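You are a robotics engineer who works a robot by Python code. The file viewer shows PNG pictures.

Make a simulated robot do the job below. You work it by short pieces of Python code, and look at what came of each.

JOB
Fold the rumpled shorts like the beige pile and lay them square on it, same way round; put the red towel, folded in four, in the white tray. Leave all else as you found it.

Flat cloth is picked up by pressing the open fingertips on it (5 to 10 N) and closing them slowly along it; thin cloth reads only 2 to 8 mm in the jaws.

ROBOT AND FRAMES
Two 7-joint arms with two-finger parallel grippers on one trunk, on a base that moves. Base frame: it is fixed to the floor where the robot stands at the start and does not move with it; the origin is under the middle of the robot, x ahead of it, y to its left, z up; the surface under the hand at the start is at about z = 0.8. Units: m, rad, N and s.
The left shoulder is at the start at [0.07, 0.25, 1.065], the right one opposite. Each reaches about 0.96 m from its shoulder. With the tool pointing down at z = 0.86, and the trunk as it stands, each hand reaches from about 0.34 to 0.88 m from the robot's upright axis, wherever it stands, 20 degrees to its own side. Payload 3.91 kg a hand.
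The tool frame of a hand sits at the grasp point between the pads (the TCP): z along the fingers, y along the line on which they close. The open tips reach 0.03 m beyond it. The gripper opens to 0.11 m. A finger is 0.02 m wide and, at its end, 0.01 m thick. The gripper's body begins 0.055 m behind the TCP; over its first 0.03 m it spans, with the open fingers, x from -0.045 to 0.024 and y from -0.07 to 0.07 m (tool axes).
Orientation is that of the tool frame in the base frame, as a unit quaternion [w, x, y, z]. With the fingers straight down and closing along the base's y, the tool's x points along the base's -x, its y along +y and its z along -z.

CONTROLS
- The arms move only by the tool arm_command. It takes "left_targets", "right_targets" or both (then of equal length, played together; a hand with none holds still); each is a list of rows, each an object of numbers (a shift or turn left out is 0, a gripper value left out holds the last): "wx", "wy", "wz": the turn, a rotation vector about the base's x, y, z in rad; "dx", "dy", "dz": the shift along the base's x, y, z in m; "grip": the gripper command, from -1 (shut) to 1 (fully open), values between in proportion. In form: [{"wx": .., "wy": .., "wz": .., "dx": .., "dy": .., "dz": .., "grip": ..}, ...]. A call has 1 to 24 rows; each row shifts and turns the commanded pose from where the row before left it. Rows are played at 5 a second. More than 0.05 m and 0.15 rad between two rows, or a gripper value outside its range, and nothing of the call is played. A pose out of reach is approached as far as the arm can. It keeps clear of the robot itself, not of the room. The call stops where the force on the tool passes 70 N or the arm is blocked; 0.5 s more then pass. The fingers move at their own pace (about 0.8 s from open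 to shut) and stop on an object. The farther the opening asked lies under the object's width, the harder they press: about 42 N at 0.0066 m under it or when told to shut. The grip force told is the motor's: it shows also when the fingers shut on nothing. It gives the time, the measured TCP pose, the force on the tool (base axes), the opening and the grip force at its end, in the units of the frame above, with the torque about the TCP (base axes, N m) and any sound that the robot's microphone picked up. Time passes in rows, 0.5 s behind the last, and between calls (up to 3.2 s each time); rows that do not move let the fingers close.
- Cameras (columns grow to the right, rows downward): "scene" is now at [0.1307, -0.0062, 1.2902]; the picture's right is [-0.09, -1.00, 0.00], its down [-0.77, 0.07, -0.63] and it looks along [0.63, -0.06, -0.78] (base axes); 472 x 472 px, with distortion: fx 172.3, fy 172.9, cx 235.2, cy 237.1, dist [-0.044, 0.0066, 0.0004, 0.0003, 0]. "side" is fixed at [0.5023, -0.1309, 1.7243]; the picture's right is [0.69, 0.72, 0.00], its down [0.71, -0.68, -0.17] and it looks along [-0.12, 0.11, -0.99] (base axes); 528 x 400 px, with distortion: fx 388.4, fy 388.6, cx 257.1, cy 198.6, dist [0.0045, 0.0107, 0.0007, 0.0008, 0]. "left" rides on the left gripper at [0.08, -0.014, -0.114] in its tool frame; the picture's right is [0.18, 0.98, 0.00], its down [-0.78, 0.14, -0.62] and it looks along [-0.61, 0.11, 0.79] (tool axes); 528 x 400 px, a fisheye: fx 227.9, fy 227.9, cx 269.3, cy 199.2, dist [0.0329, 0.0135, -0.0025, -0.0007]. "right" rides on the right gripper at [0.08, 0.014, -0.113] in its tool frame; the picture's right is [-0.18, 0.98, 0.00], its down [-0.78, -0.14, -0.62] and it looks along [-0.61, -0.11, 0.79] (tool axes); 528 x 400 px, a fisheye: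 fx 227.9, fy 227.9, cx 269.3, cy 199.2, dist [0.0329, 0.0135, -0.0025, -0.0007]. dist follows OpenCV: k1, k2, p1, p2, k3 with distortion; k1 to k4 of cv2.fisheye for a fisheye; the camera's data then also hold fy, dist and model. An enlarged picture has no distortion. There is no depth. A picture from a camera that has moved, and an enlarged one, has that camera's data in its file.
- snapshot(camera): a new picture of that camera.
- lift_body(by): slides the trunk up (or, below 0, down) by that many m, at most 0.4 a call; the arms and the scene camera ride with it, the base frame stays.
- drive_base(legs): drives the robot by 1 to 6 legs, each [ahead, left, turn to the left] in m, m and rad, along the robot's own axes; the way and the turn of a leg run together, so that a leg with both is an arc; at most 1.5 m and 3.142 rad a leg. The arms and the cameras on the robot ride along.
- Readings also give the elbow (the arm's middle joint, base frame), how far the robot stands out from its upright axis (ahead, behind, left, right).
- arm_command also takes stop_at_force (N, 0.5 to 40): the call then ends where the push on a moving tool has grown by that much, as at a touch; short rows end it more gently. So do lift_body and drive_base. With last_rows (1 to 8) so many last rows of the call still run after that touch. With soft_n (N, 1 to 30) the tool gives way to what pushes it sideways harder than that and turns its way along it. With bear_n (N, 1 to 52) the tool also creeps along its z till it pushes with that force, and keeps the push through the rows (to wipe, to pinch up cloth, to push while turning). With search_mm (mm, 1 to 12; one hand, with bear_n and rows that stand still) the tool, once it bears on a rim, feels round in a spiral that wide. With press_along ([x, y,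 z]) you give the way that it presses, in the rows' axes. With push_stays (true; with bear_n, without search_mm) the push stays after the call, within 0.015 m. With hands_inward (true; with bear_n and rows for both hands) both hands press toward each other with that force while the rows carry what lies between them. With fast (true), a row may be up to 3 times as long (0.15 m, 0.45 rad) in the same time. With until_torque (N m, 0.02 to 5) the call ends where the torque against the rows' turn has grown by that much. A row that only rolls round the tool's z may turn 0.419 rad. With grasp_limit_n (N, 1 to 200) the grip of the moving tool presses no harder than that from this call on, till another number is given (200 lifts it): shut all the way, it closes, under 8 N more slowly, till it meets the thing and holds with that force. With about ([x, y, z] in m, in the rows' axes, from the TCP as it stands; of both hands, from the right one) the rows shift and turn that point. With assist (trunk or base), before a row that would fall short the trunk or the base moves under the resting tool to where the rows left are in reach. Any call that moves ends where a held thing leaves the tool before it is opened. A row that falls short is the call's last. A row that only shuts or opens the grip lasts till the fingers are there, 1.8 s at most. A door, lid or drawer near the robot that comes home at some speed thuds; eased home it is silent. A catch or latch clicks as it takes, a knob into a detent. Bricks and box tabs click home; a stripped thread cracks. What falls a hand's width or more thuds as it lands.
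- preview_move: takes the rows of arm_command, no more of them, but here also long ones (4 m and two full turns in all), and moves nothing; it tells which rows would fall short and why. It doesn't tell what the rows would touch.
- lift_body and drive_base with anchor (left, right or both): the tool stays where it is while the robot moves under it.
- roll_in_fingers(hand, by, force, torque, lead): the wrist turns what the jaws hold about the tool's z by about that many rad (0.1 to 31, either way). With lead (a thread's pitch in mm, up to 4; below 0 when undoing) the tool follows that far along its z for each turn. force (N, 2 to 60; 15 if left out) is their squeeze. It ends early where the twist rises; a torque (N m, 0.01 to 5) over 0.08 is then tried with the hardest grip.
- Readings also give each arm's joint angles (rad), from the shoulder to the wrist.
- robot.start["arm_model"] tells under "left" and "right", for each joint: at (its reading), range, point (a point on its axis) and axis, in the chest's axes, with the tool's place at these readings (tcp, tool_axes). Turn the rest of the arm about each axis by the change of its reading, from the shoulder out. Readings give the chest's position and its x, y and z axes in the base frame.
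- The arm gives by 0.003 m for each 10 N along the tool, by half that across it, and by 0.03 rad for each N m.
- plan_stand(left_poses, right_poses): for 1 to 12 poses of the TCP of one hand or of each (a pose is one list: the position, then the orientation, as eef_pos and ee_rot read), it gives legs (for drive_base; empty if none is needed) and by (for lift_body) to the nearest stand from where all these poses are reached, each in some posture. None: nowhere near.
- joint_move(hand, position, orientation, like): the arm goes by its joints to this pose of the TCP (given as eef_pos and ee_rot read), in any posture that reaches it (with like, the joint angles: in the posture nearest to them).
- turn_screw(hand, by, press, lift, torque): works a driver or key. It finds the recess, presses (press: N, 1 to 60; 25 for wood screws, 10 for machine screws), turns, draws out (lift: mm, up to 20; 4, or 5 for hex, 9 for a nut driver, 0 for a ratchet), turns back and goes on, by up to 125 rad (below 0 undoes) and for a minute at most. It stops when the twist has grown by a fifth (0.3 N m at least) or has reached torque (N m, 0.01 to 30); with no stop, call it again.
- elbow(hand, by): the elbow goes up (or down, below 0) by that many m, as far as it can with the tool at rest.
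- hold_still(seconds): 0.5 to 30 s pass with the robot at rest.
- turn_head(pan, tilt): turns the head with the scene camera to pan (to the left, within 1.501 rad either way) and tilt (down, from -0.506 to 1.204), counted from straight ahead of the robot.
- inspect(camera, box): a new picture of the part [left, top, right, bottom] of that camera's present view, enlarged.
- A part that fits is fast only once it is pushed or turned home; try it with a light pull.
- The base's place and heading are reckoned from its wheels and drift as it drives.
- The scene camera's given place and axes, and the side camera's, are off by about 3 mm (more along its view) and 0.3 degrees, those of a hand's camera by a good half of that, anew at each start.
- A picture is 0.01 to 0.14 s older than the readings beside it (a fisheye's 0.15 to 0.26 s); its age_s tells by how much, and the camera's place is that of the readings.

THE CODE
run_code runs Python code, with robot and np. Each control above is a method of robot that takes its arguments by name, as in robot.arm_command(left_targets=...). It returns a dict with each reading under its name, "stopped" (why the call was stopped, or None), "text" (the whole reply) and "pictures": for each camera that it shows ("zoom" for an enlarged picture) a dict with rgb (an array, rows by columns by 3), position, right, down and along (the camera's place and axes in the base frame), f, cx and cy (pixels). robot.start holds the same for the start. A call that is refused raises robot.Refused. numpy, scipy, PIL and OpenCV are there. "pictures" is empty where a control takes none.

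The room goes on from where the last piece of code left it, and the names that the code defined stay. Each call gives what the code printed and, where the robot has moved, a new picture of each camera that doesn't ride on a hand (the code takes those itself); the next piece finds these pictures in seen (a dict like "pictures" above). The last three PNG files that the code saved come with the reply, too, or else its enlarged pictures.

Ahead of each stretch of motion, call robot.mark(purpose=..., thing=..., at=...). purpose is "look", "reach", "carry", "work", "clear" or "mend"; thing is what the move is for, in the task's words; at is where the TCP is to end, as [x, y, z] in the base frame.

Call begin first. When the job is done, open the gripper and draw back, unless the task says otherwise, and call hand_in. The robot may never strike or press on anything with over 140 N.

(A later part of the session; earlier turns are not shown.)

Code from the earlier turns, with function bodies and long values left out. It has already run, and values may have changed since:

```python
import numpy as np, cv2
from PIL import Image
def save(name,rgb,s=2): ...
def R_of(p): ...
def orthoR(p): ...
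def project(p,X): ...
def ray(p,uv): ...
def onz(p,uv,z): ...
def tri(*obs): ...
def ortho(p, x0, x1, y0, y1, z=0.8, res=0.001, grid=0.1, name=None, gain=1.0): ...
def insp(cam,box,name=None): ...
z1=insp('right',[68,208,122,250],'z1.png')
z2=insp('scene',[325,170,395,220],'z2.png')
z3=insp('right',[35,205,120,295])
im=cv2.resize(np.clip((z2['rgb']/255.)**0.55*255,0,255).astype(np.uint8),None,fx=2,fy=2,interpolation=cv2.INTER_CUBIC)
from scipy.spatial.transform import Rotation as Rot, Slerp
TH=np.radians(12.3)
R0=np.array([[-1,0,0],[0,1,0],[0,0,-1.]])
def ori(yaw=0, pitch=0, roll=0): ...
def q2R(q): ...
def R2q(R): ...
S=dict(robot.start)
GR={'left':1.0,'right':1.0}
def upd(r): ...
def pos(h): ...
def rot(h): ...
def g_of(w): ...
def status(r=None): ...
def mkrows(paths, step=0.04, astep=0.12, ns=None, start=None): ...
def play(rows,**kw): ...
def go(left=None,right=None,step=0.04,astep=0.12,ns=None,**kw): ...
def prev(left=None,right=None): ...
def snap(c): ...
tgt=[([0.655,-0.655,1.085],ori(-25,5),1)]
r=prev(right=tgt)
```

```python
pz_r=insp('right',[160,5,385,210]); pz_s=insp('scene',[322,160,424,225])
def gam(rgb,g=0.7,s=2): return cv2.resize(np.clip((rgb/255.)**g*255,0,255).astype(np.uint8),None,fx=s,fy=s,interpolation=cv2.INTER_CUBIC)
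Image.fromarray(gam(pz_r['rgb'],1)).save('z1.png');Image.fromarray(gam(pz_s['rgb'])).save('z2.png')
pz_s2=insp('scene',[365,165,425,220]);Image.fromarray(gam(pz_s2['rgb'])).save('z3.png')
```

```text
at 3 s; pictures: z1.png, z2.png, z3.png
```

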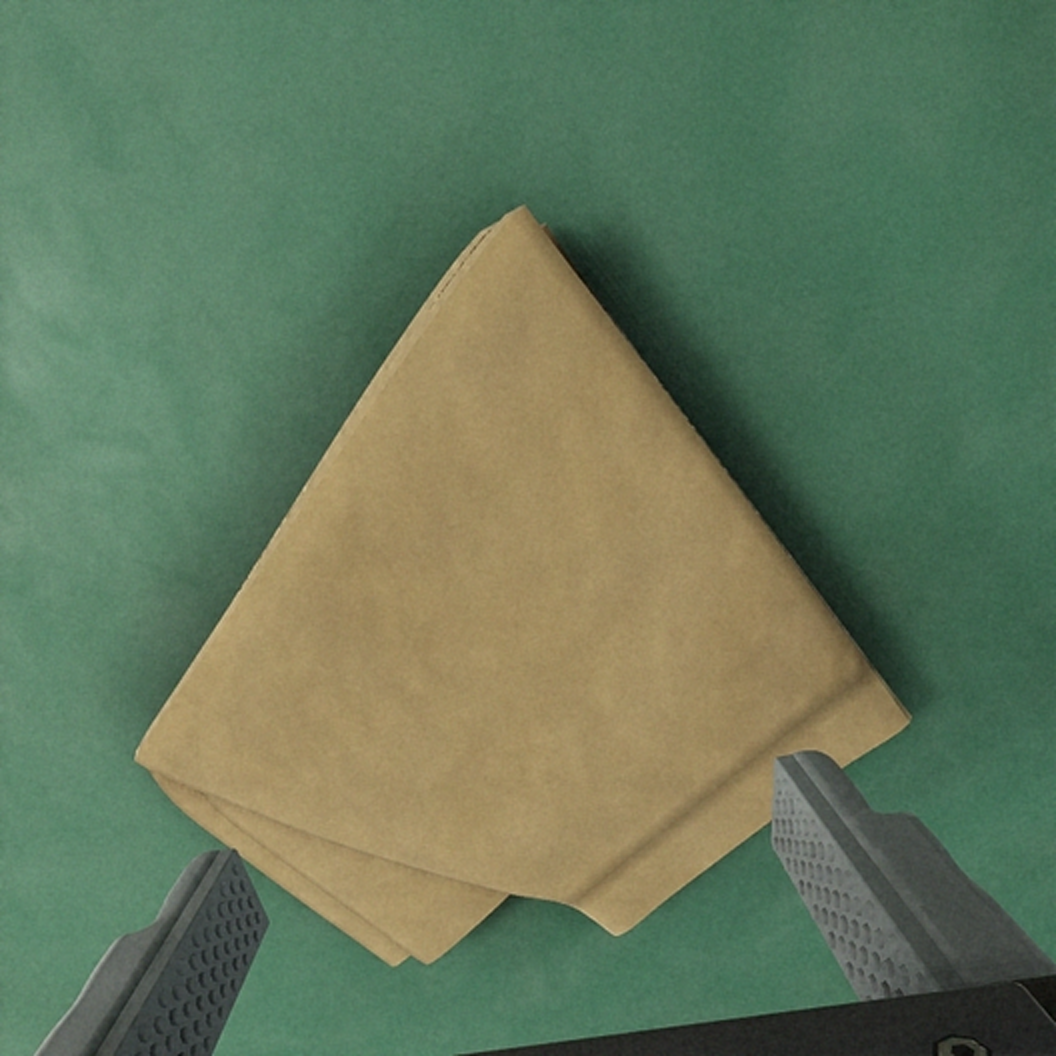

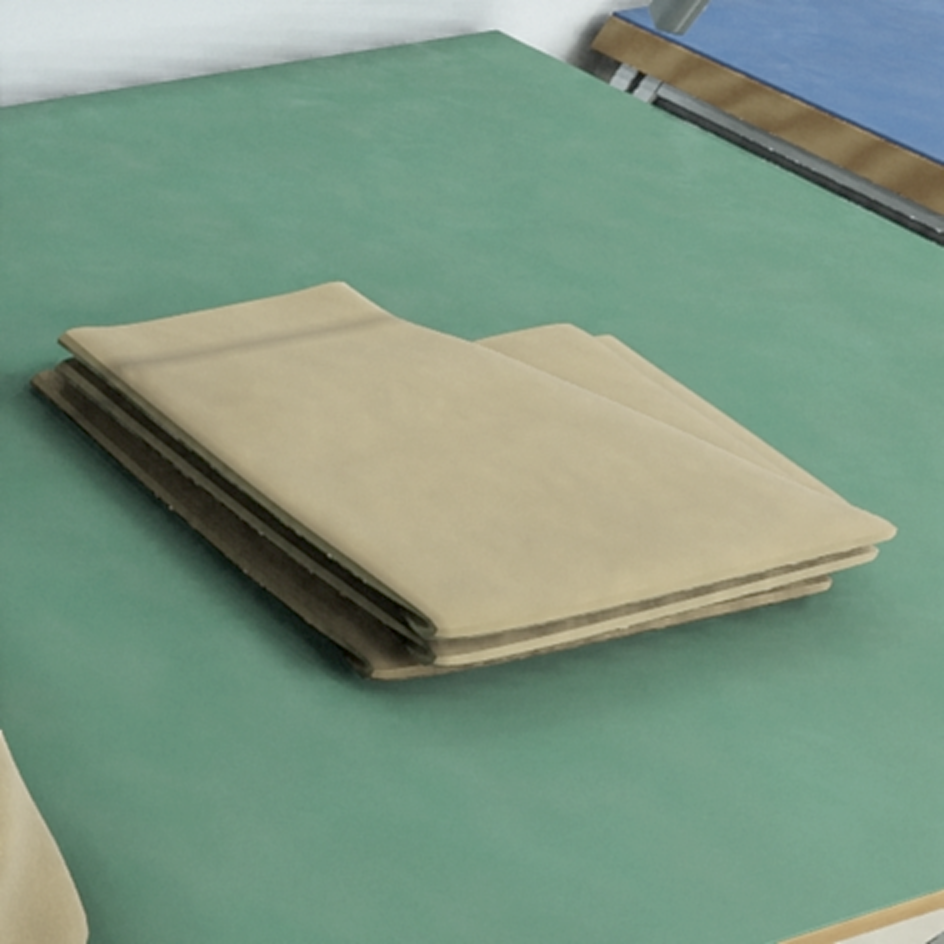

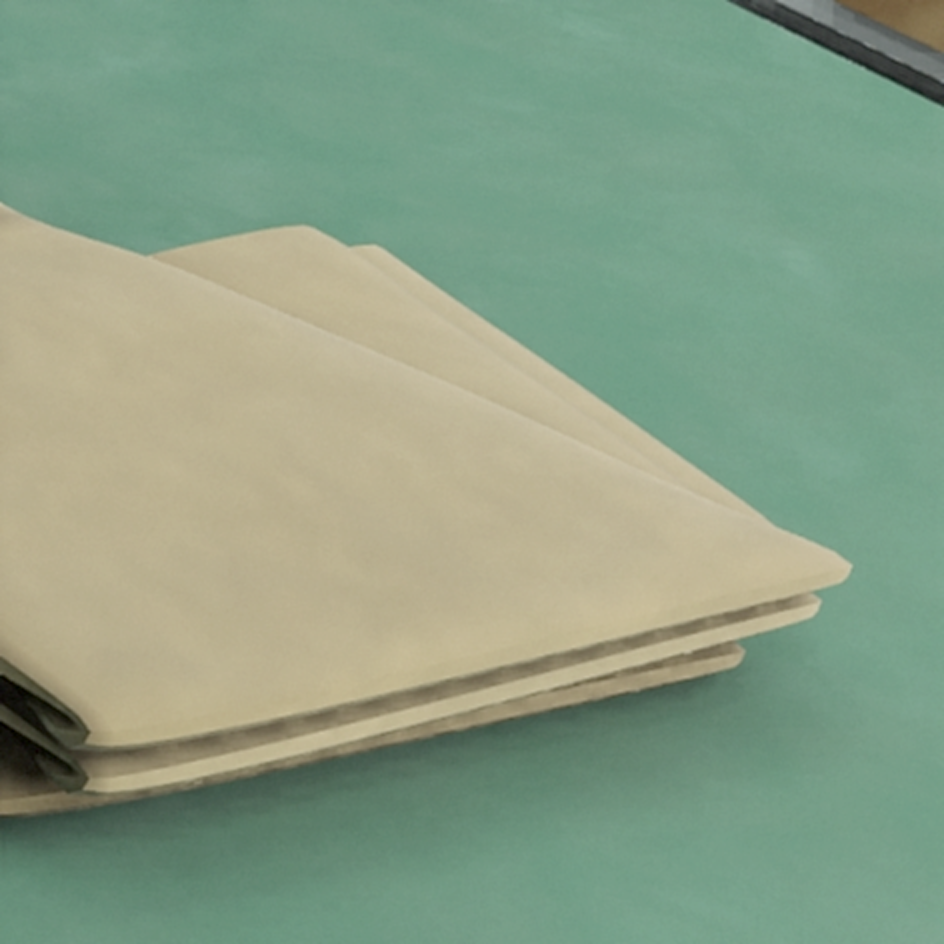

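```python
def h2(u,v): return [(u-0.5)/2,(v-0.5)/2]
PILE={}
for n,a,b in [('A',(524,206),(440,632)),('B',(910,718),(66,332)),('C',(615,936),(342,282)),('D',(136,757),(895,532)),('E',(428,964),(570,324)),('E2',(395,966),(610,336))]:
    X,e=tri((pz_r,h2(*a)),(pz_s,h2(*b)));PILE[n]=X;print(n,X,e)
sz=insp('side',[155,255,305,400]); hz=insp('scene',[242,182,338,272])
Image.fromarray(gam(sz['rgb'],0.8)).save('z1.png');Image.fromarray(gam(hz['rgb'],0.7)).save('z2.png')
ortho(sz,0.3,0.8,-0.5,0.0,z=0.82,res=0.0005,name='o1.png',grid=0.05,gain=1.3)
```

```text
A [ 0.5751 -0.586   0.8447] [0.0036, 0.0036]
B [ 0.8323 -0.5286  0.8398] [0.0046, 0.0046]
C [ 0.873  -0.7173  0.8373] [0.0054, 0.0054]
D [ 0.6241 -0.8481  0.8452] [0.0036, 0.0036]
E [ 0.8224 -0.8254  0.8363] [0.0045, 0.0045]
E2 [ 0.8129 -0.845   0.8337] [0.0044, 0.0044]
at 3 s; pictures: z1.png, z2.png, o1.png
```

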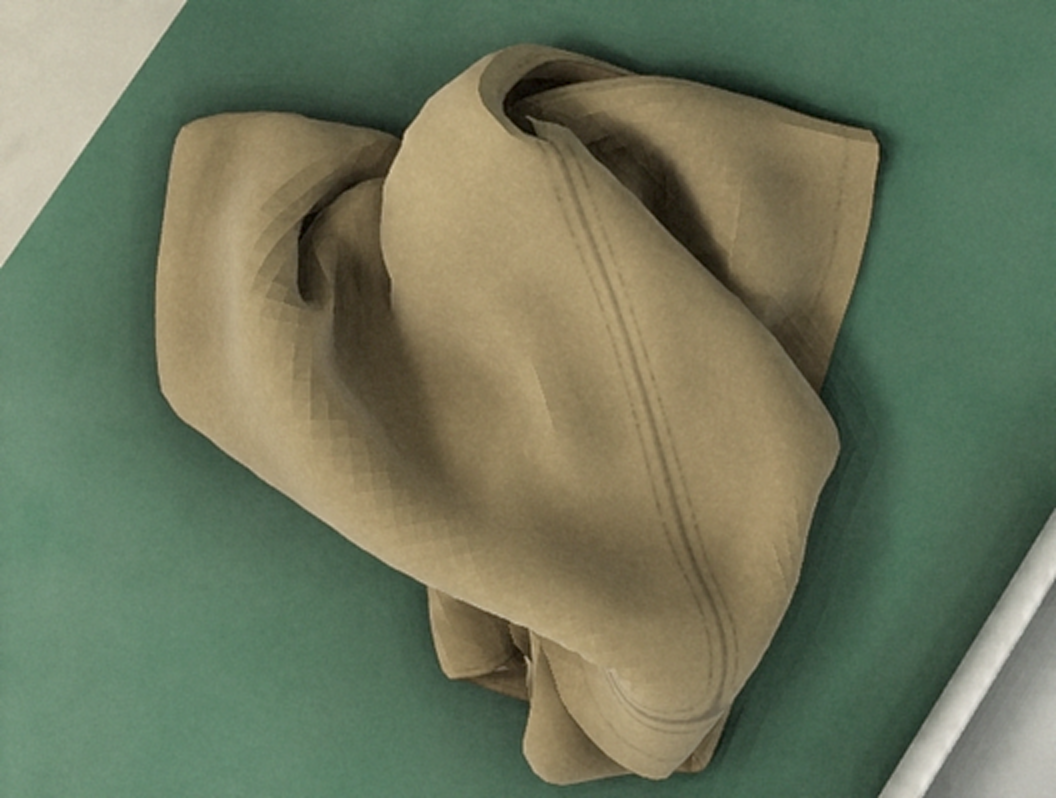

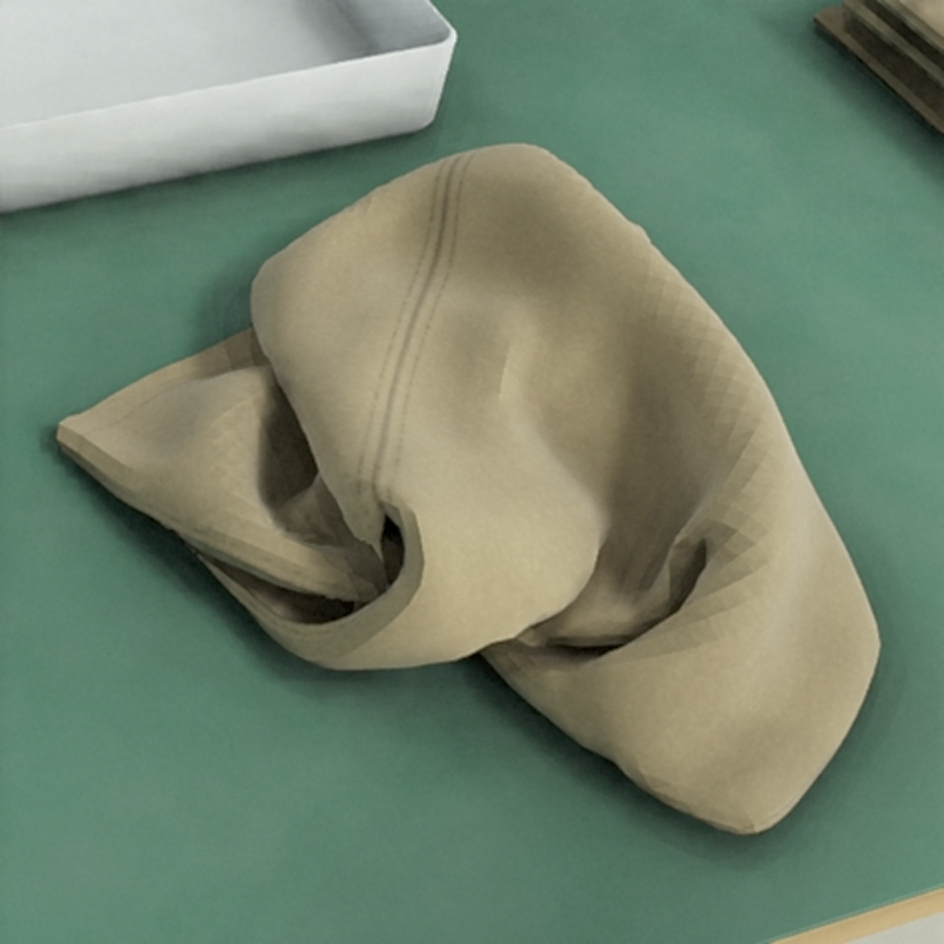

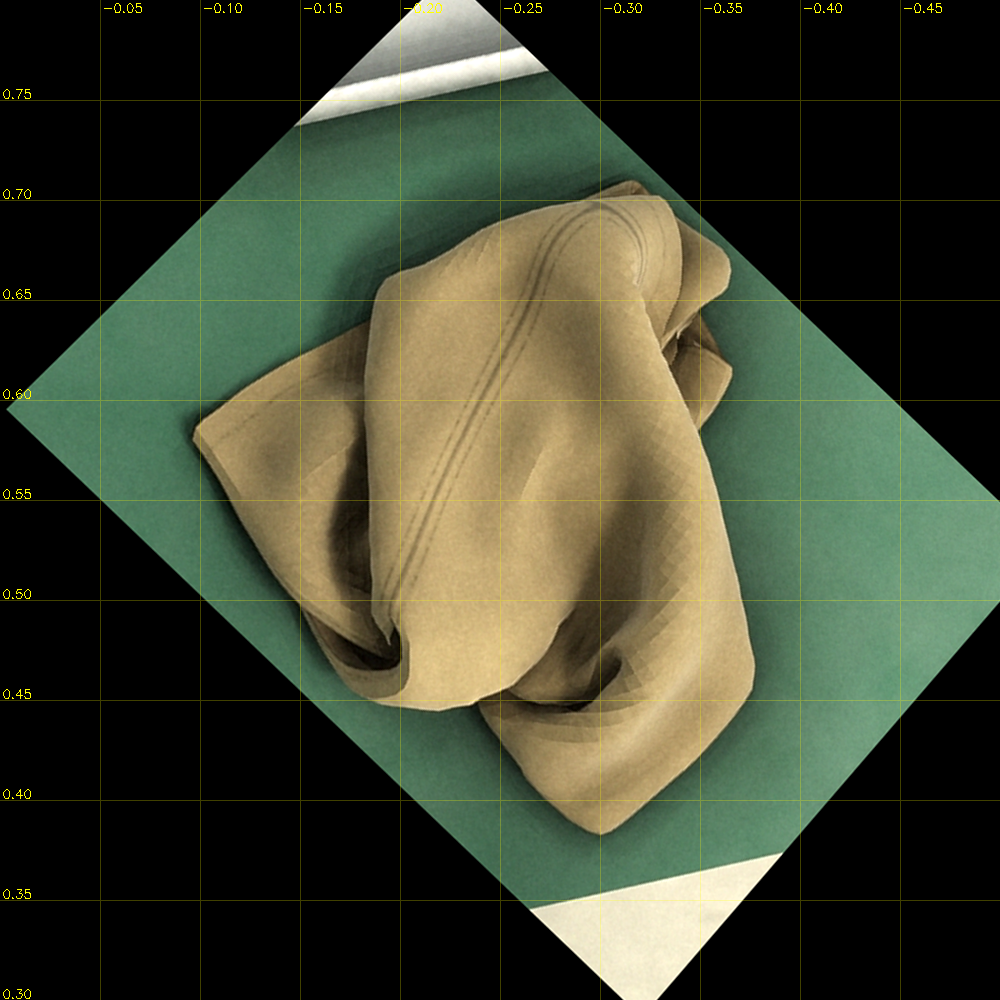

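```python
a=insp('side',[205,335,275,400]); Image.fromarray(gam(a['rgb'],0.6)).save('z1.png')
b=insp('scene',[245,205,295,255]); Image.fromarray(gam(b['rgb'],0.55)).save('z2.png')
c=insp('left',[0,70,70,175]); Image.fromarray(gam(c['rgb'],0.6)).save('z3.png')
print(S['text'])
```

```text
time_s: 3.0
left_eef_pos: [0.5221, 0.3114, 1.035]
left_ee_rot: [-0.001, -0.002, 1.0, -0.002]
left_force: [0.1, 0.2, -0.3]
left_moment: [-0.02, 0.01, 0.0]
left_grip_width: 0.11
left_grasp_force: 0.0
left_joint angles: [1.531, 0.977, -1.073, 1.902, 1.71, -2.012, 0.953]
left_elbow: [0.308, 0.5721, 1.065]
right_eef_pos: [0.6535, -0.6565, 1.0853]
right_ee_rot: [0.041, 0.213, 0.976, -0.006]
right_force: [0.1, 0.3, -0.2]
right_moment: [-0.05, 0.02, 0.0]
right_grip_width: 0.11
right_grasp_force: 0.0
right_joint angles: [1.833, 0.969, -1.351, 0.81, -1.785, 1.901, -2.902]
right_elbow: [0.3029, -0.569, 1.1321]
right joints allow a turn about the tool's z of: [5.934, 0.0]
trunk travel left (down, up): [-0.5, 0.44]
robot x, y, heading: [0.0004, -0.0036, 0.001]
stands out: [0.7, 0.29, 0.65, 0.72]
chest position: [0.0038, -0.0007, 1.0643]
chest axes: [[1.0, -0.0001, -0.0036], [0.0001, 1.0, 0.0006], [0.0036, -0.0006, 1.0]]
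head pan, tilt: [-0.089, 0.887]
at 3 s; pictures: z1.png, z2.png, z3.png
```

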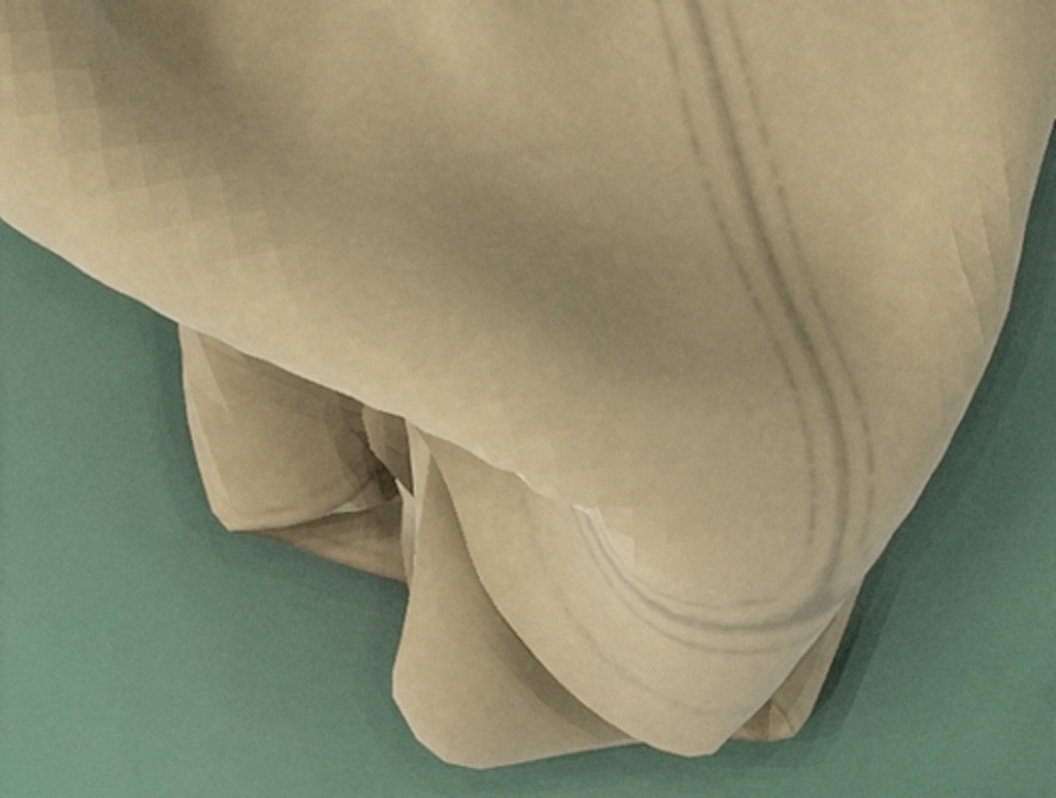

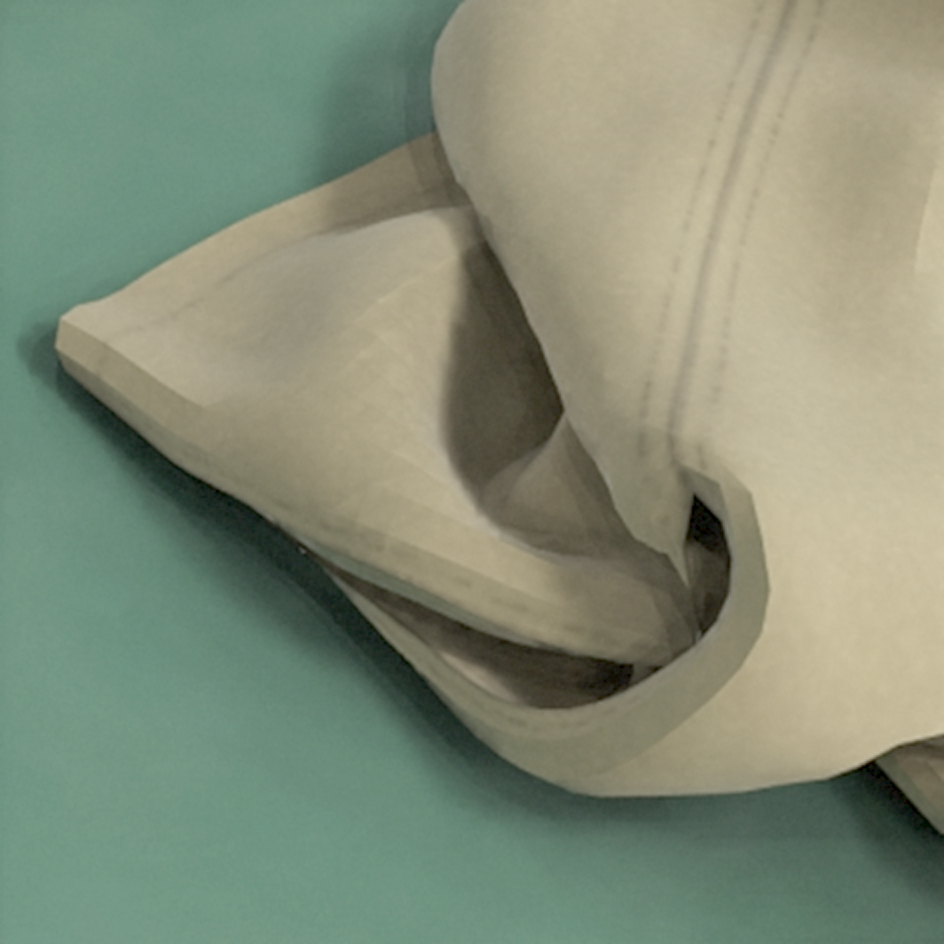

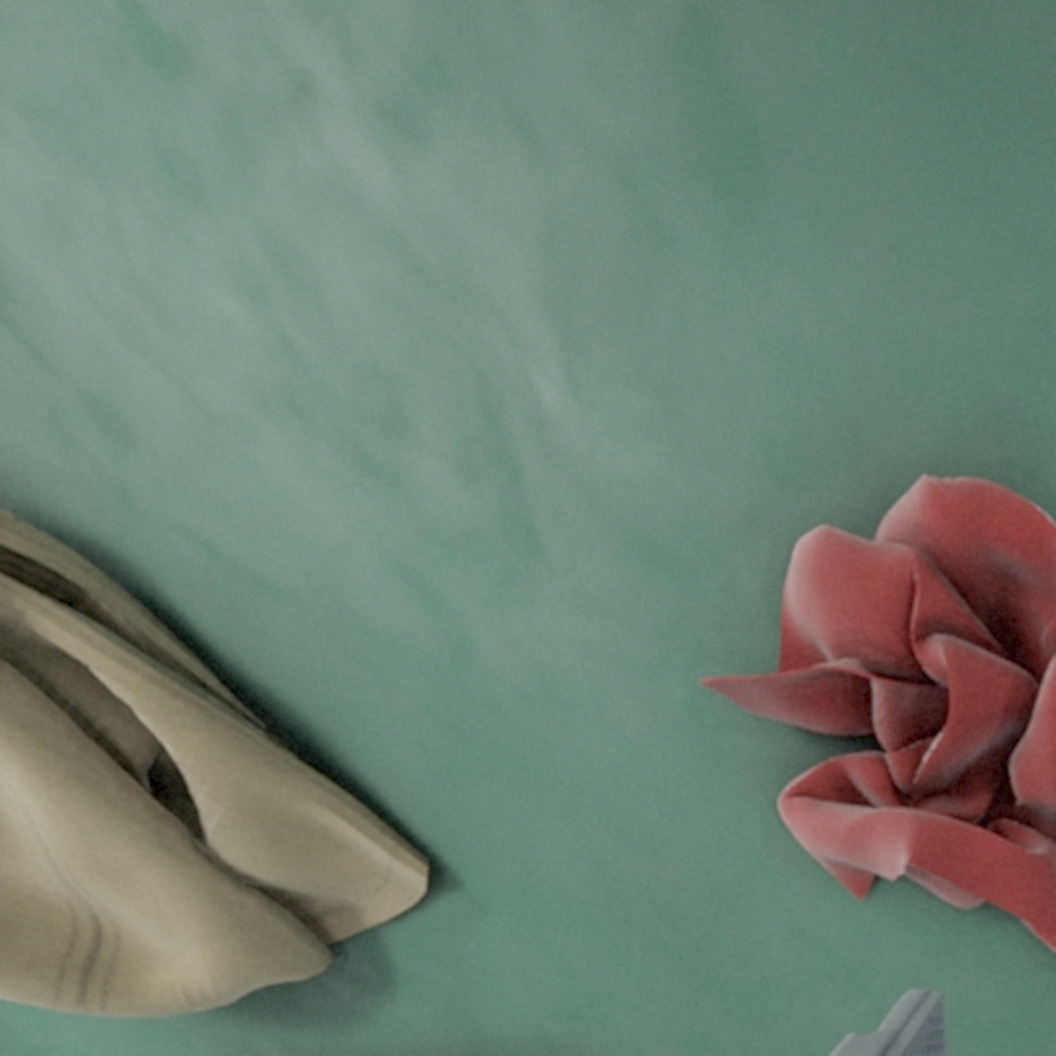

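```python
a=insp('right',[405,0,470,40]); Image.fromarray(gam(a['rgb'],0.7)).save('z1.png')
sd=snap('side'); sc=snap('scene')
def UV(p): p=np.asarray(p,float); return np.stack([p[...,0]*np.cos(TH)+p[...,1]*np.sin(TH),-p[...,0]*np.sin(TH)+p[...,1]*np.cos(TH),p[...,2]],-1)
def XY(u,v,z): return np.array([u*np.cos(TH)-v*np.sin(TH),u*np.sin(TH)+v*np.cos(TH),z])
print('wheel',UV(onz(sd,[17,52],0.03)),'foot',UV(onz(sc,[379,281],0.0)))
print('front edge',UV(onz(sd,[[69,399],[190,225],[300,66]],0.8)),UV(onz(sc,[[90,348],[300,283],[471,227]],0.8)))
for n,X in PILE.items(): print(n,UV(X).round(3))
print('tray',UV(tri((sd,[352,310]),(sc,[233,193]))[0]),UV(tri((sd,[454,378]),(sc,[219,165]))[0]))
```

```text
wheel [[-1.02548346 -0.04899619  0.03      ]] foot [[ 0.32860616 -1.3339824   0.        ]]
front edge [[ 0.28130056 -0.71031734  0.8       ]
 [ 0.27865683 -0.24803839  0.8       ]
 [ 0.27460442  0.24102766  0.8       ]] [[ 0.27619918  0.29567716  0.8       ]
 [ 0.27510754 -0.28805633  0.8       ]
 [ 0.2648771  -1.09522552  0.8       ]]
A [ 0.437 -0.695  0.845]
B [ 0.701 -0.694  0.84 ]
C [ 0.7   -0.887  0.837]
D [ 0.429 -0.962  0.845]
E [ 0.628 -0.982  0.836]
E2 [ 0.614 -0.999  0.834]
tray [ 0.68731973 -0.20164872  0.8544    ] [ 0.93760449 -0.20146271  0.8487    ]
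at 3 s; pictures: z1.png
```

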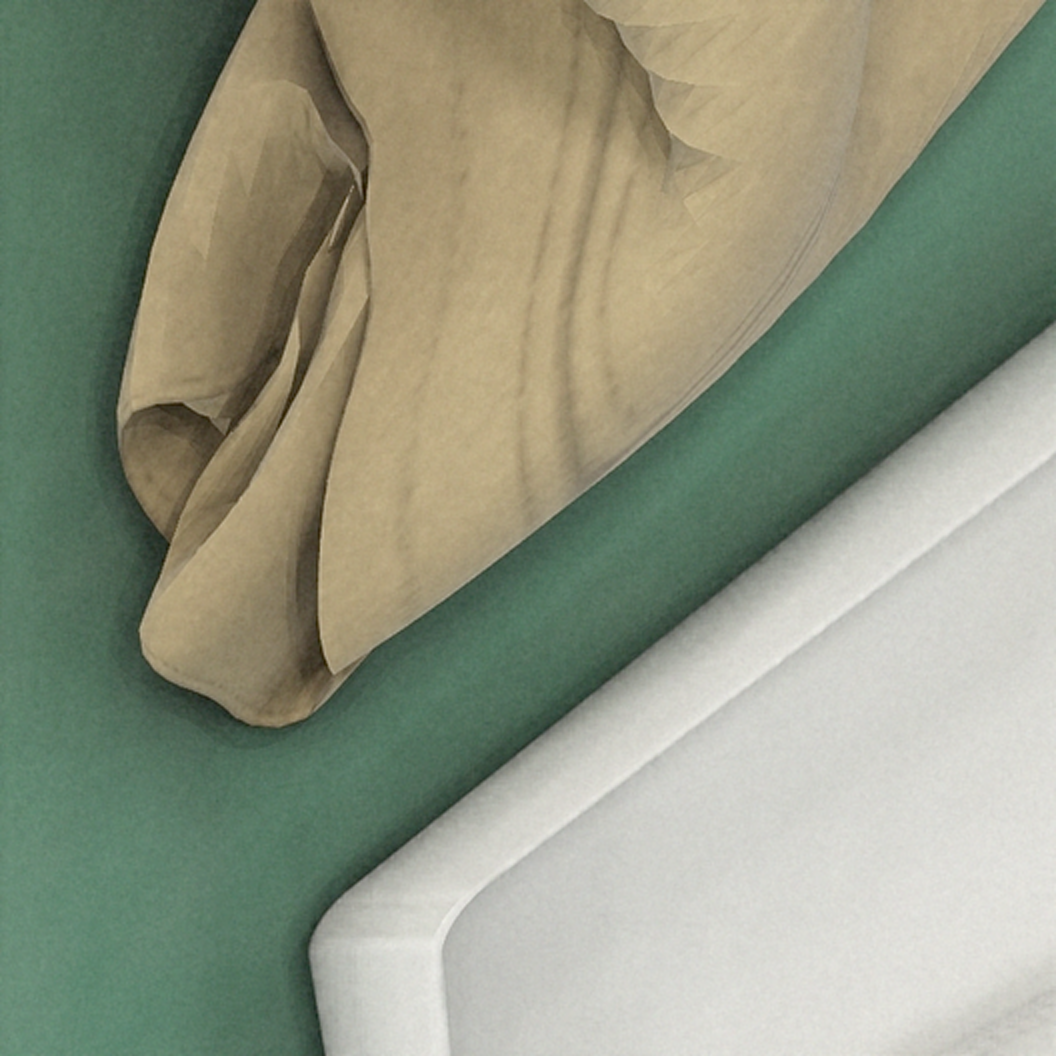

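```python
sd0=sd; sc0=sc
robot.mark(purpose='reach',thing='rumpled shorts',at=[0.68,-0.33,0.86])
r=upd(robot.drive_base(legs=[[-0.067,-0.306,float(TH)]])); print(r['text'])
r=upd(robot.lift_body(by=0.2)); status(); print(S['robot x, y, heading'])
```

```text
time_s: 5.5
left_eef_pos: [0.4122, 0.0971, 1.0349]
left_ee_rot: [-0.001, -0.11, 0.994, -0.001]
left_force: [-0.1, -0.1, -0.1]
left_moment: [0.01, -0.02, 0.0]
left_grip_width: 0.11
left_grasp_force: 0.1
left_joint angles: [1.531, 0.977, -1.073, 1.901, 1.71, -2.012, 0.953]
left_elbow: [0.1471, 0.3062, 1.0649]
right_eef_pos: [0.7498, -0.8195, 1.084]
right_ee_rot: [0.042, 0.111, 0.993, -0.003]
right_force: [0.2, 0.3, -0.3]
right_moment: [-0.05, 0.03, -0.01]
right_grip_width: 0.11
right_grasp_force: 0.1
right_joint angles: [1.831, 0.965, -1.353, 0.808, -1.789, 1.899, -2.894]
right_elbow: [0.388, -0.8081, 1.1322]
trunk travel left (down, up): [-0.5, 0.44]
robot x, y, heading: [-0.0314, -0.3205, 0.212]
stands out: [0.7, 0.29, 0.65, 0.72]
chest position: [-0.0269, -0.319, 1.0647]
chest axes: [[0.9766, 0.2151, -0.0038], [-0.2151, 0.9766, 0.0012], [0.004, -0.0003, 1.0]]
head pan, tilt: [-0.089, 0.887]
t 8.6 stopped: None
left [0.4131 0.098  1.2341] z [-0. -0. -1.] y [-0.22  0.98 -0.  ] F [-0.4, 0.2, -0.2] w 0.11 gf 0.1 q [1.529, 0.977, -1.073, 1.902, 1.709, -2.012, 0.953]
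right [ 0.7501 -0.8185  1.284 ] z [ 0.08 -0.02 -1.  ] y [0.22 0.98 0.  ] F [-0.1, 0.2, -0.3] w 0.11 gf 0.1 q [1.831, 0.969, -1.354, 0.813, -1.787, 1.899, -2.89]
[-0.0314, -0.3204, 0.212]
at 9 s; pictures: scene, side
```

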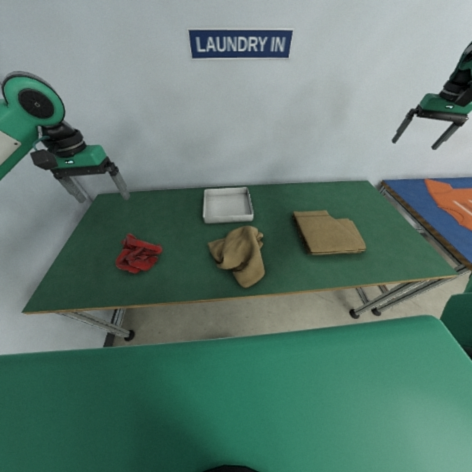

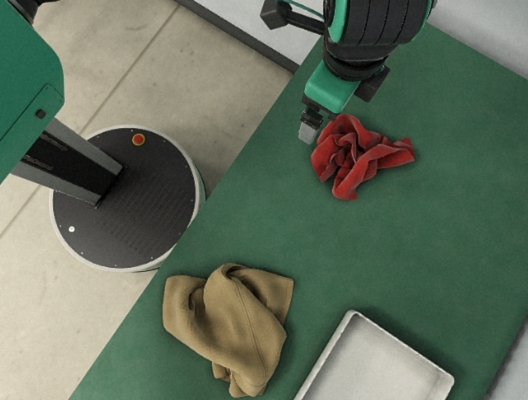

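```python
RT=Rot.from_euler('z',TH)   # table -> base
MT=RT.as_matrix()
SIDE_OFF=np.zeros(3)
def toT(p,cam=None):
    q=dict(p)
    for k in('position','right','down','along'): q[k]=MT.T@np.array(p[k],float)
    if cam=='side': q['position']=q['position']+SIDE_OFF
    return q
def pos(h): return MT.T@np.array(S[h+'_eef_pos'],float)
def rot(h): return RT.inv()*q2R(S[h+'_ee_rot'])
def snap(c): return toT(robot.snapshot(camera=c)['pictures'][c],c)
def insp(cam,box,name=None,g=0.7,s=2):
    p=toT(robot.inspect(camera=cam,box=[int(round(b)) for b in box])['pictures']['zoom'],cam)
    if name: Image.fromarray(gam(p['rgb'],g,s)).save(name)
    return p
def look(cam,pts,name=None,g=0.7,s=2,pad=2):
    # enlarge the part of the view that holds these table-frame points
    p=snap(cam); uv=project(p,np.array(pts,float)); H,W=p['rgb'].shape[:2]
    uv=uv[uv[:,0]>-5000]
    box=[max(0,uv[:,0].min()-pad),max(0,uv[:,1].min()-pad),min(W,uv[:,0].max()+pad),min(H,uv[:,1].max()+pad)]
    return insp(cam,box,name,g,s)
def boxpts(u0,u1,v0,v1,z0=0.8,z1=0.82): return [[u,v,z] for u in(u0,u1) for v in(v0,v1) for z in(z0,z1)]
def rowsB(rows):
    out=[]
    for r in rows:
        d=MT@np.array([r.get(k,0) for k in('dx','dy','dz')]);w=MT@np.array([r.get(k,0) for k in('wx','wy','wz')])
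        o=dict(dx=float(d[0]),dy=float(d[1]),dz=float(d[2]),wx=float(w[0]),wy=float(w[1]),wz=float(w[2]))
        if 'grip' in r:o['grip']=r['grip']
        out.append(o)
    return out
def play(rows,**kw):
    hs=list(rows); n=len(rows[hs[0]]); k=int(np.ceil(n/24)); c=int(np.ceil(n/k))
    for i in range(0,n,c):
        r=upd(robot.arm_command(**{h+'_targets':rowsB(rows[h][i:i+c]) for h in hs},**kw))
        for h in hs: GR[h]=rows[h][i:i+c][-1].get('grip',GR[h])
        if r['stopped']:
            print('STOPPED:',r['stopped']); break
    extra=[l for l in r['text'].split('\n') if not any(l.startswith(k) for k in('time_s','left_','right_','trunk travel','robot x','stands out','chest ','head pan'))]
    if extra: print('note:',extra)
    return r
def prev(left=None,right=None):
    paths={h:p for h,p in(('left',left),('right',right)) if p is not None}
    rows=mkrows(paths,9,9)
    r=robot.preview_move(**{h+'_targets':rowsB(rows[h]) for h in rows}); print('preview:',r['text']); return 'every row is in reach' in r['text']
def mark(purpose,thing,at): robot.mark(purpose=purpose,thing=thing,at=[round(float(x),3) for x in MT@np.array(at,float)])
def status():
    print('t',S['time_s'],'stopped:',S.get('stopped'))
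    for h in('left','right'):
        R=rot(h).as_matrix()
        print(h,pos(h).round(4),'z',R[:,2].round(2),'y',R[:,1].round(2),'F',(MT.T@np.array(S[h+'_force'])).round(1),'w',S[h+'_grip_width'],'gf',S[h+'_grasp_force'],'q',np.round(S[h+'_joint angles'],2),'elb',(MT.T@np.array(S[h+'_elbow'])).round(2))
status()
sz=look('side',boxpts(0.26,0.72,-0.55,-0.17)); hz=look('scene',boxpts(0.26,0.72,-0.55,-0.17),'z2.png')
ortho(sz,0.24,0.74,-0.6,-0.1,z=0.8,res=0.0005,name='o1.png',grid=0.05,gain=1.3)
ortho(hz,0.24,0.74,-0.6,-0.1,z=0.8,res=0.0005,name='o2.png',grid=0.05,gain=1.5)
```

```text
t 8.6 stopped: None
left [0.4245 0.0077 1.2341] z [-0. -0. -1.] y [-0.01  1.   -0.  ] F [-0.3  0.3 -0.2] w 0.11 gf 0.1 q [ 1.53  0.98 -1.07  1.9   1.71 -2.01  0.95] elb [0.21 0.27 1.27]
right [ 0.5585 -0.9595  1.284 ] z [ 0.08 -0.03 -1.  ] y [0.42 0.91 0.  ] F [-0.1  0.2 -0.3] w 0.11 gf 0.1 q [ 1.83  0.97 -1.35  0.81 -1.79  1.9  -2.89] elb [ 0.21 -0.87  1.33]
at 9 s; pictures: z2.png, o1.png, o2.png
```

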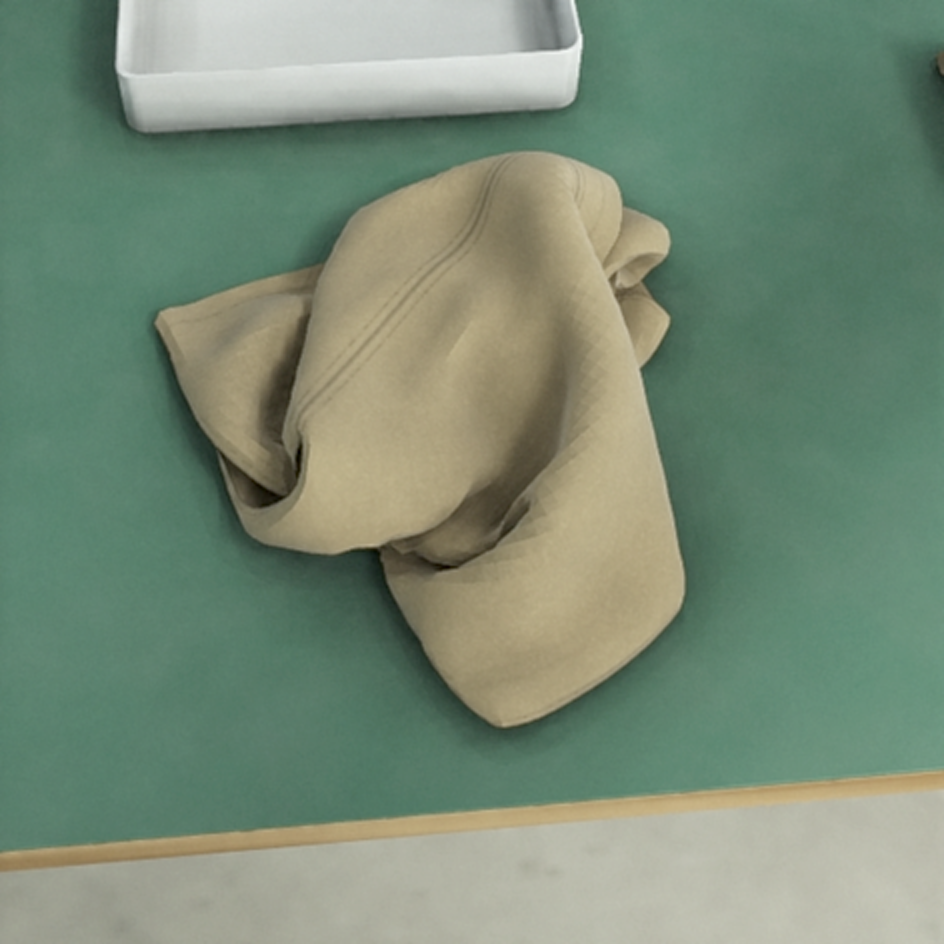

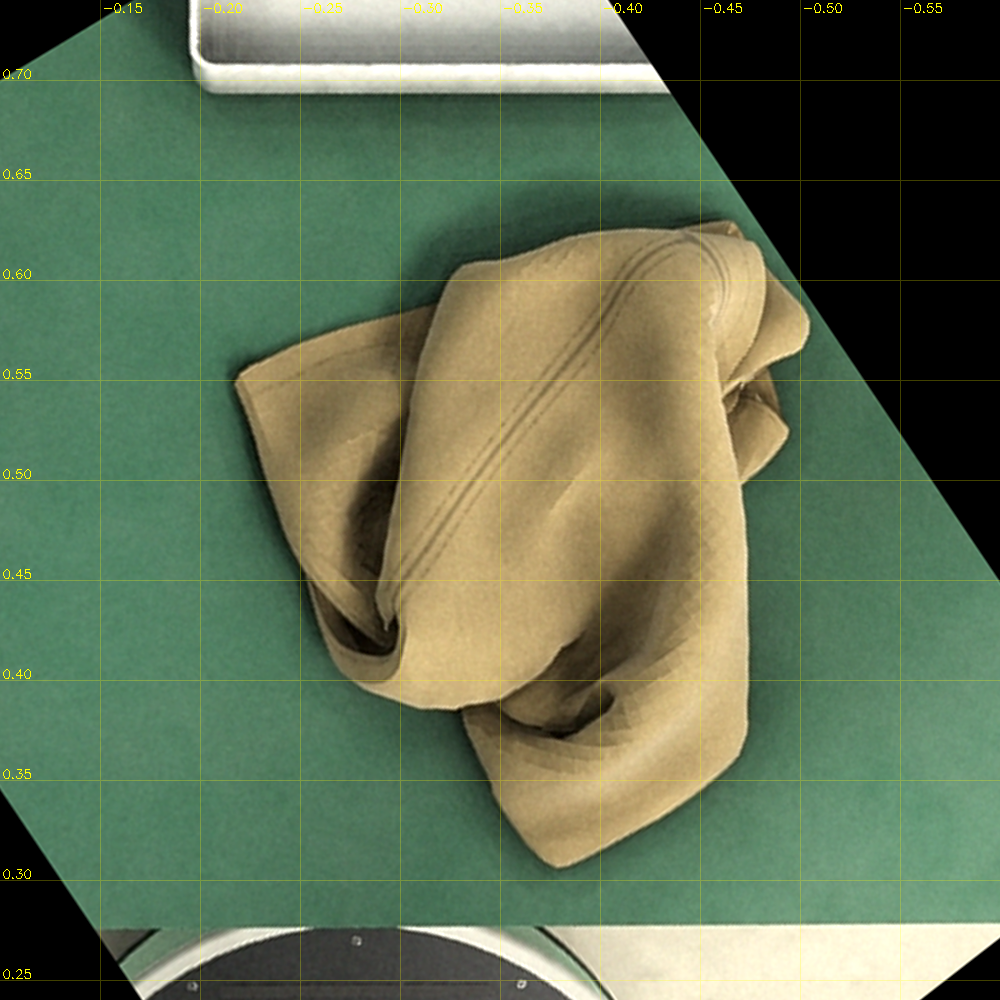

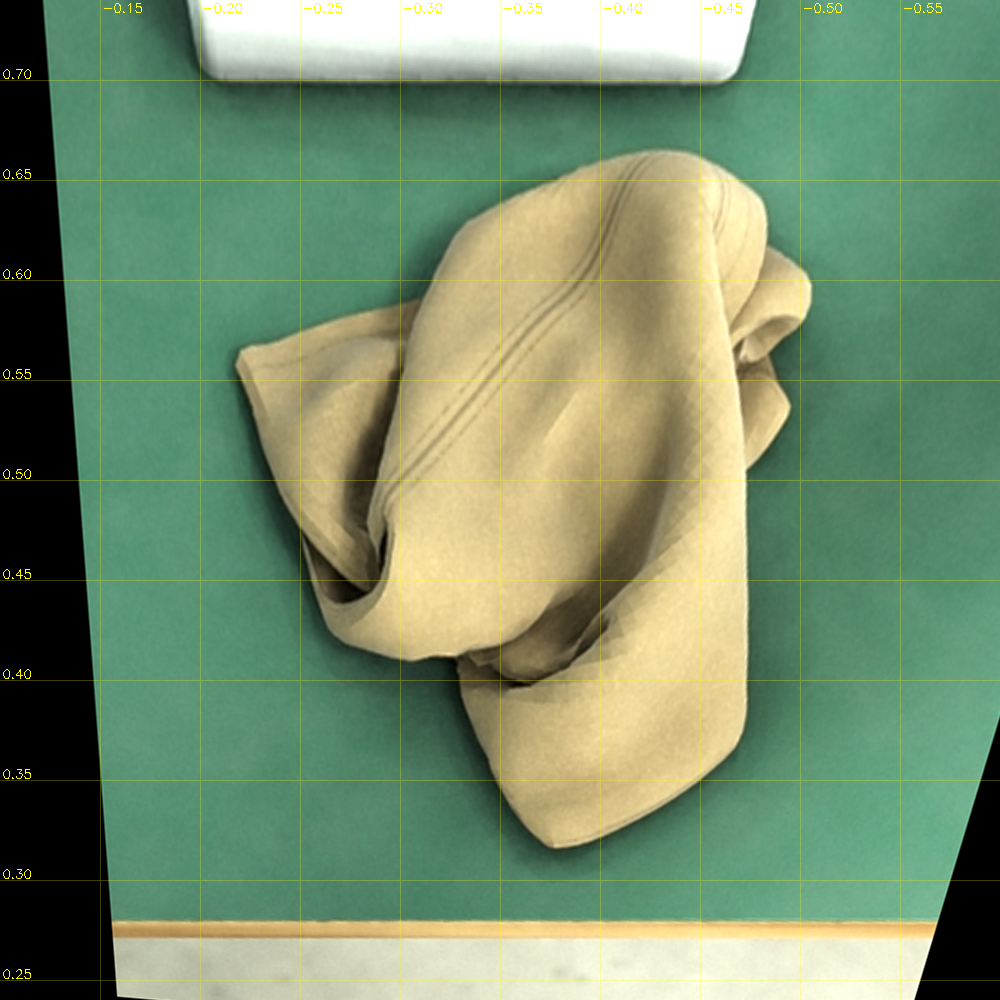

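```python
tgt=[([0.53,-0.52,0.94],ori(90),0.3)]
if prev(right=tgt):
    mark('reach','rumpled shorts',[0.525,-0.485,0.83])
    go(right=tgt,step=0.045,astep=0.14); status()
    pr=snap('right'); save('right.png',pr['rgb'])
    rz=look('right',boxpts(0.46,0.64,-0.52,-0.43,0.8,0.85),'z1.png',g=0.7)
```

```text
preview: right hand would fall short: row 1 (row 1: joint 7 at its end (1 is at the shoulder); short by 0.424 m and 1.518 rad; another posture of the arm reaches the last pose; with assist the robot looks for a place from which the rows are in reach)
at 9 s; pictures: scene, side
```

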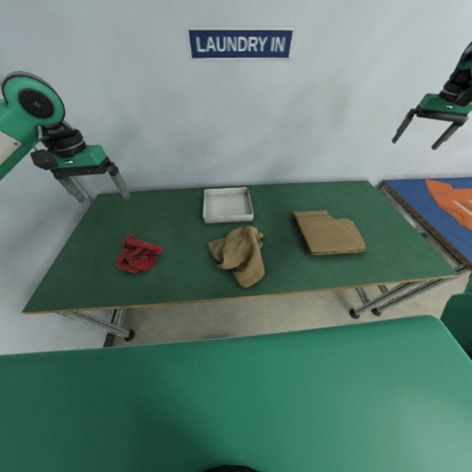

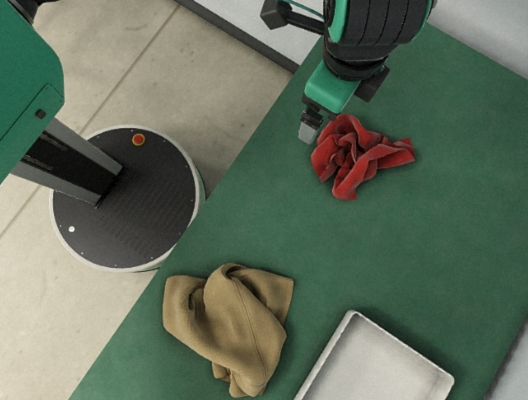

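```python
sz=look('side',boxpts(0.47,0.64,-0.52,-0.42)); hz=look('scene',boxpts(0.47,0.64,-0.52,-0.42))
a=ortho(sz,0.46,0.66,-0.53,-0.41,z=0.815,res=0.0002,grid=0.02,gain=1.4)
b=ortho(hz,0.46,0.66,-0.53,-0.41,z=0.815,res=0.0002,grid=0.02,gain=1.5)
Image.fromarray(np.hstack([a,b])).save('o1.png')
prev(right=[([0.52,-0.48,0.94],ori(-90),0.3)])
```

```text
preview: every row is in reach
at 9 s; pictures: scene, side, o1.png
```

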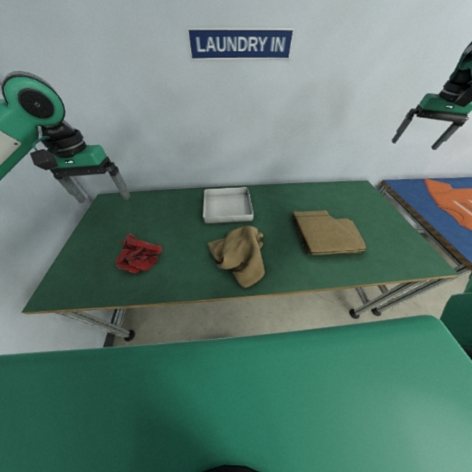

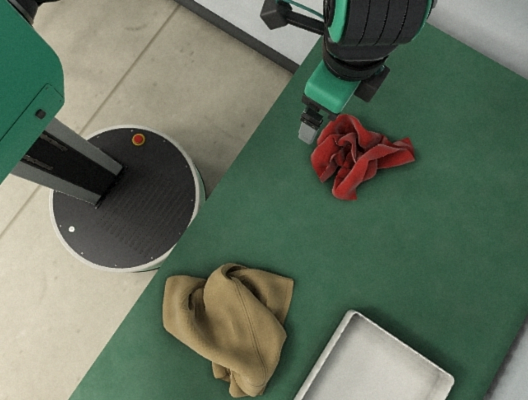

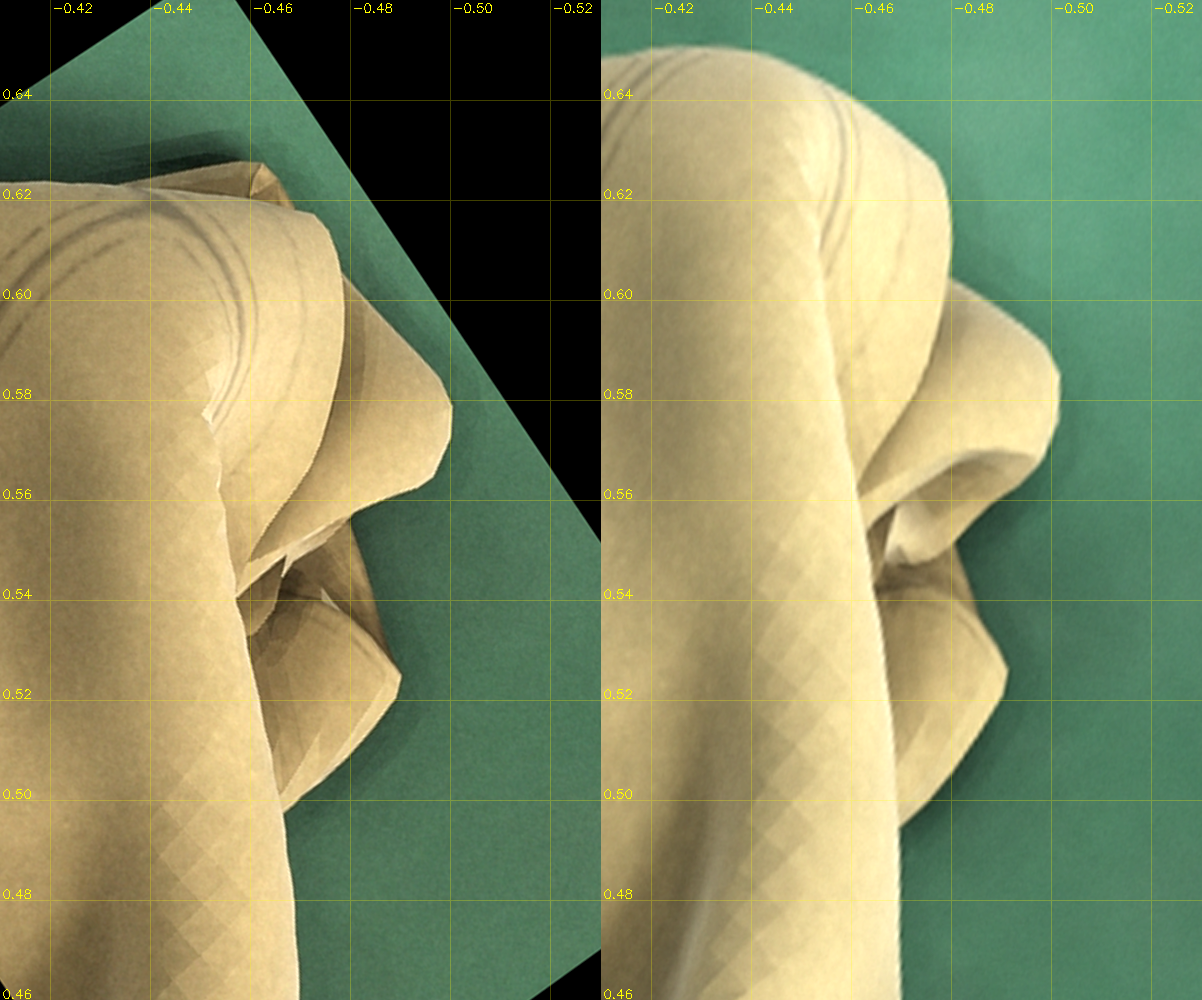

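```python
mark('reach','rumpled shorts',[0.518,-0.475,0.83])
go(right=[([0.518,-0.495,0.94],ori(-88),0.05),([0.518,-0.482,0.885],ori(-90),0.0),([0.518,-0.478,0.858],None,0.0)],step=[0.045,0.03,0.015]); status()
rz=look('right',boxpts(0.46,0.60,-0.53,-0.43,0.8,0.86),'z1.png',g=0.7)
hz=look('scene',boxpts(0.46,0.60,-0.53,-0.43,0.8,0.86),'z2.png',g=0.7)
```

```text
note: ["right joints allow a turn about the tool's z of: [4.189, -2.443]"]
t 13.3 stopped: None
left [0.4241 0.0094 1.2345] z [-0. -0. -1.] y [-0.01  1.   -0.  ] F [-0.1 -0.4 -0.2] w 0.11 gf 0.0 q [ 1.53  0.98 -1.07  1.9   1.71 -2.01  0.96] elb [0.21 0.27 1.27]
right [ 0.5159 -0.4777  0.8596] z [ 0. -0. -1.] y [ 1. -0.  0.] F [ 0.3  1.1 -0.5] w 0.0548 gf 0.1 q [ 1.15  0.6  -1.5   1.52 -1.92  1.39 -0.62] elb [ 0.29 -0.76  1.13]
at 13 s; pictures: scene, side, z1.png, z2.png
```

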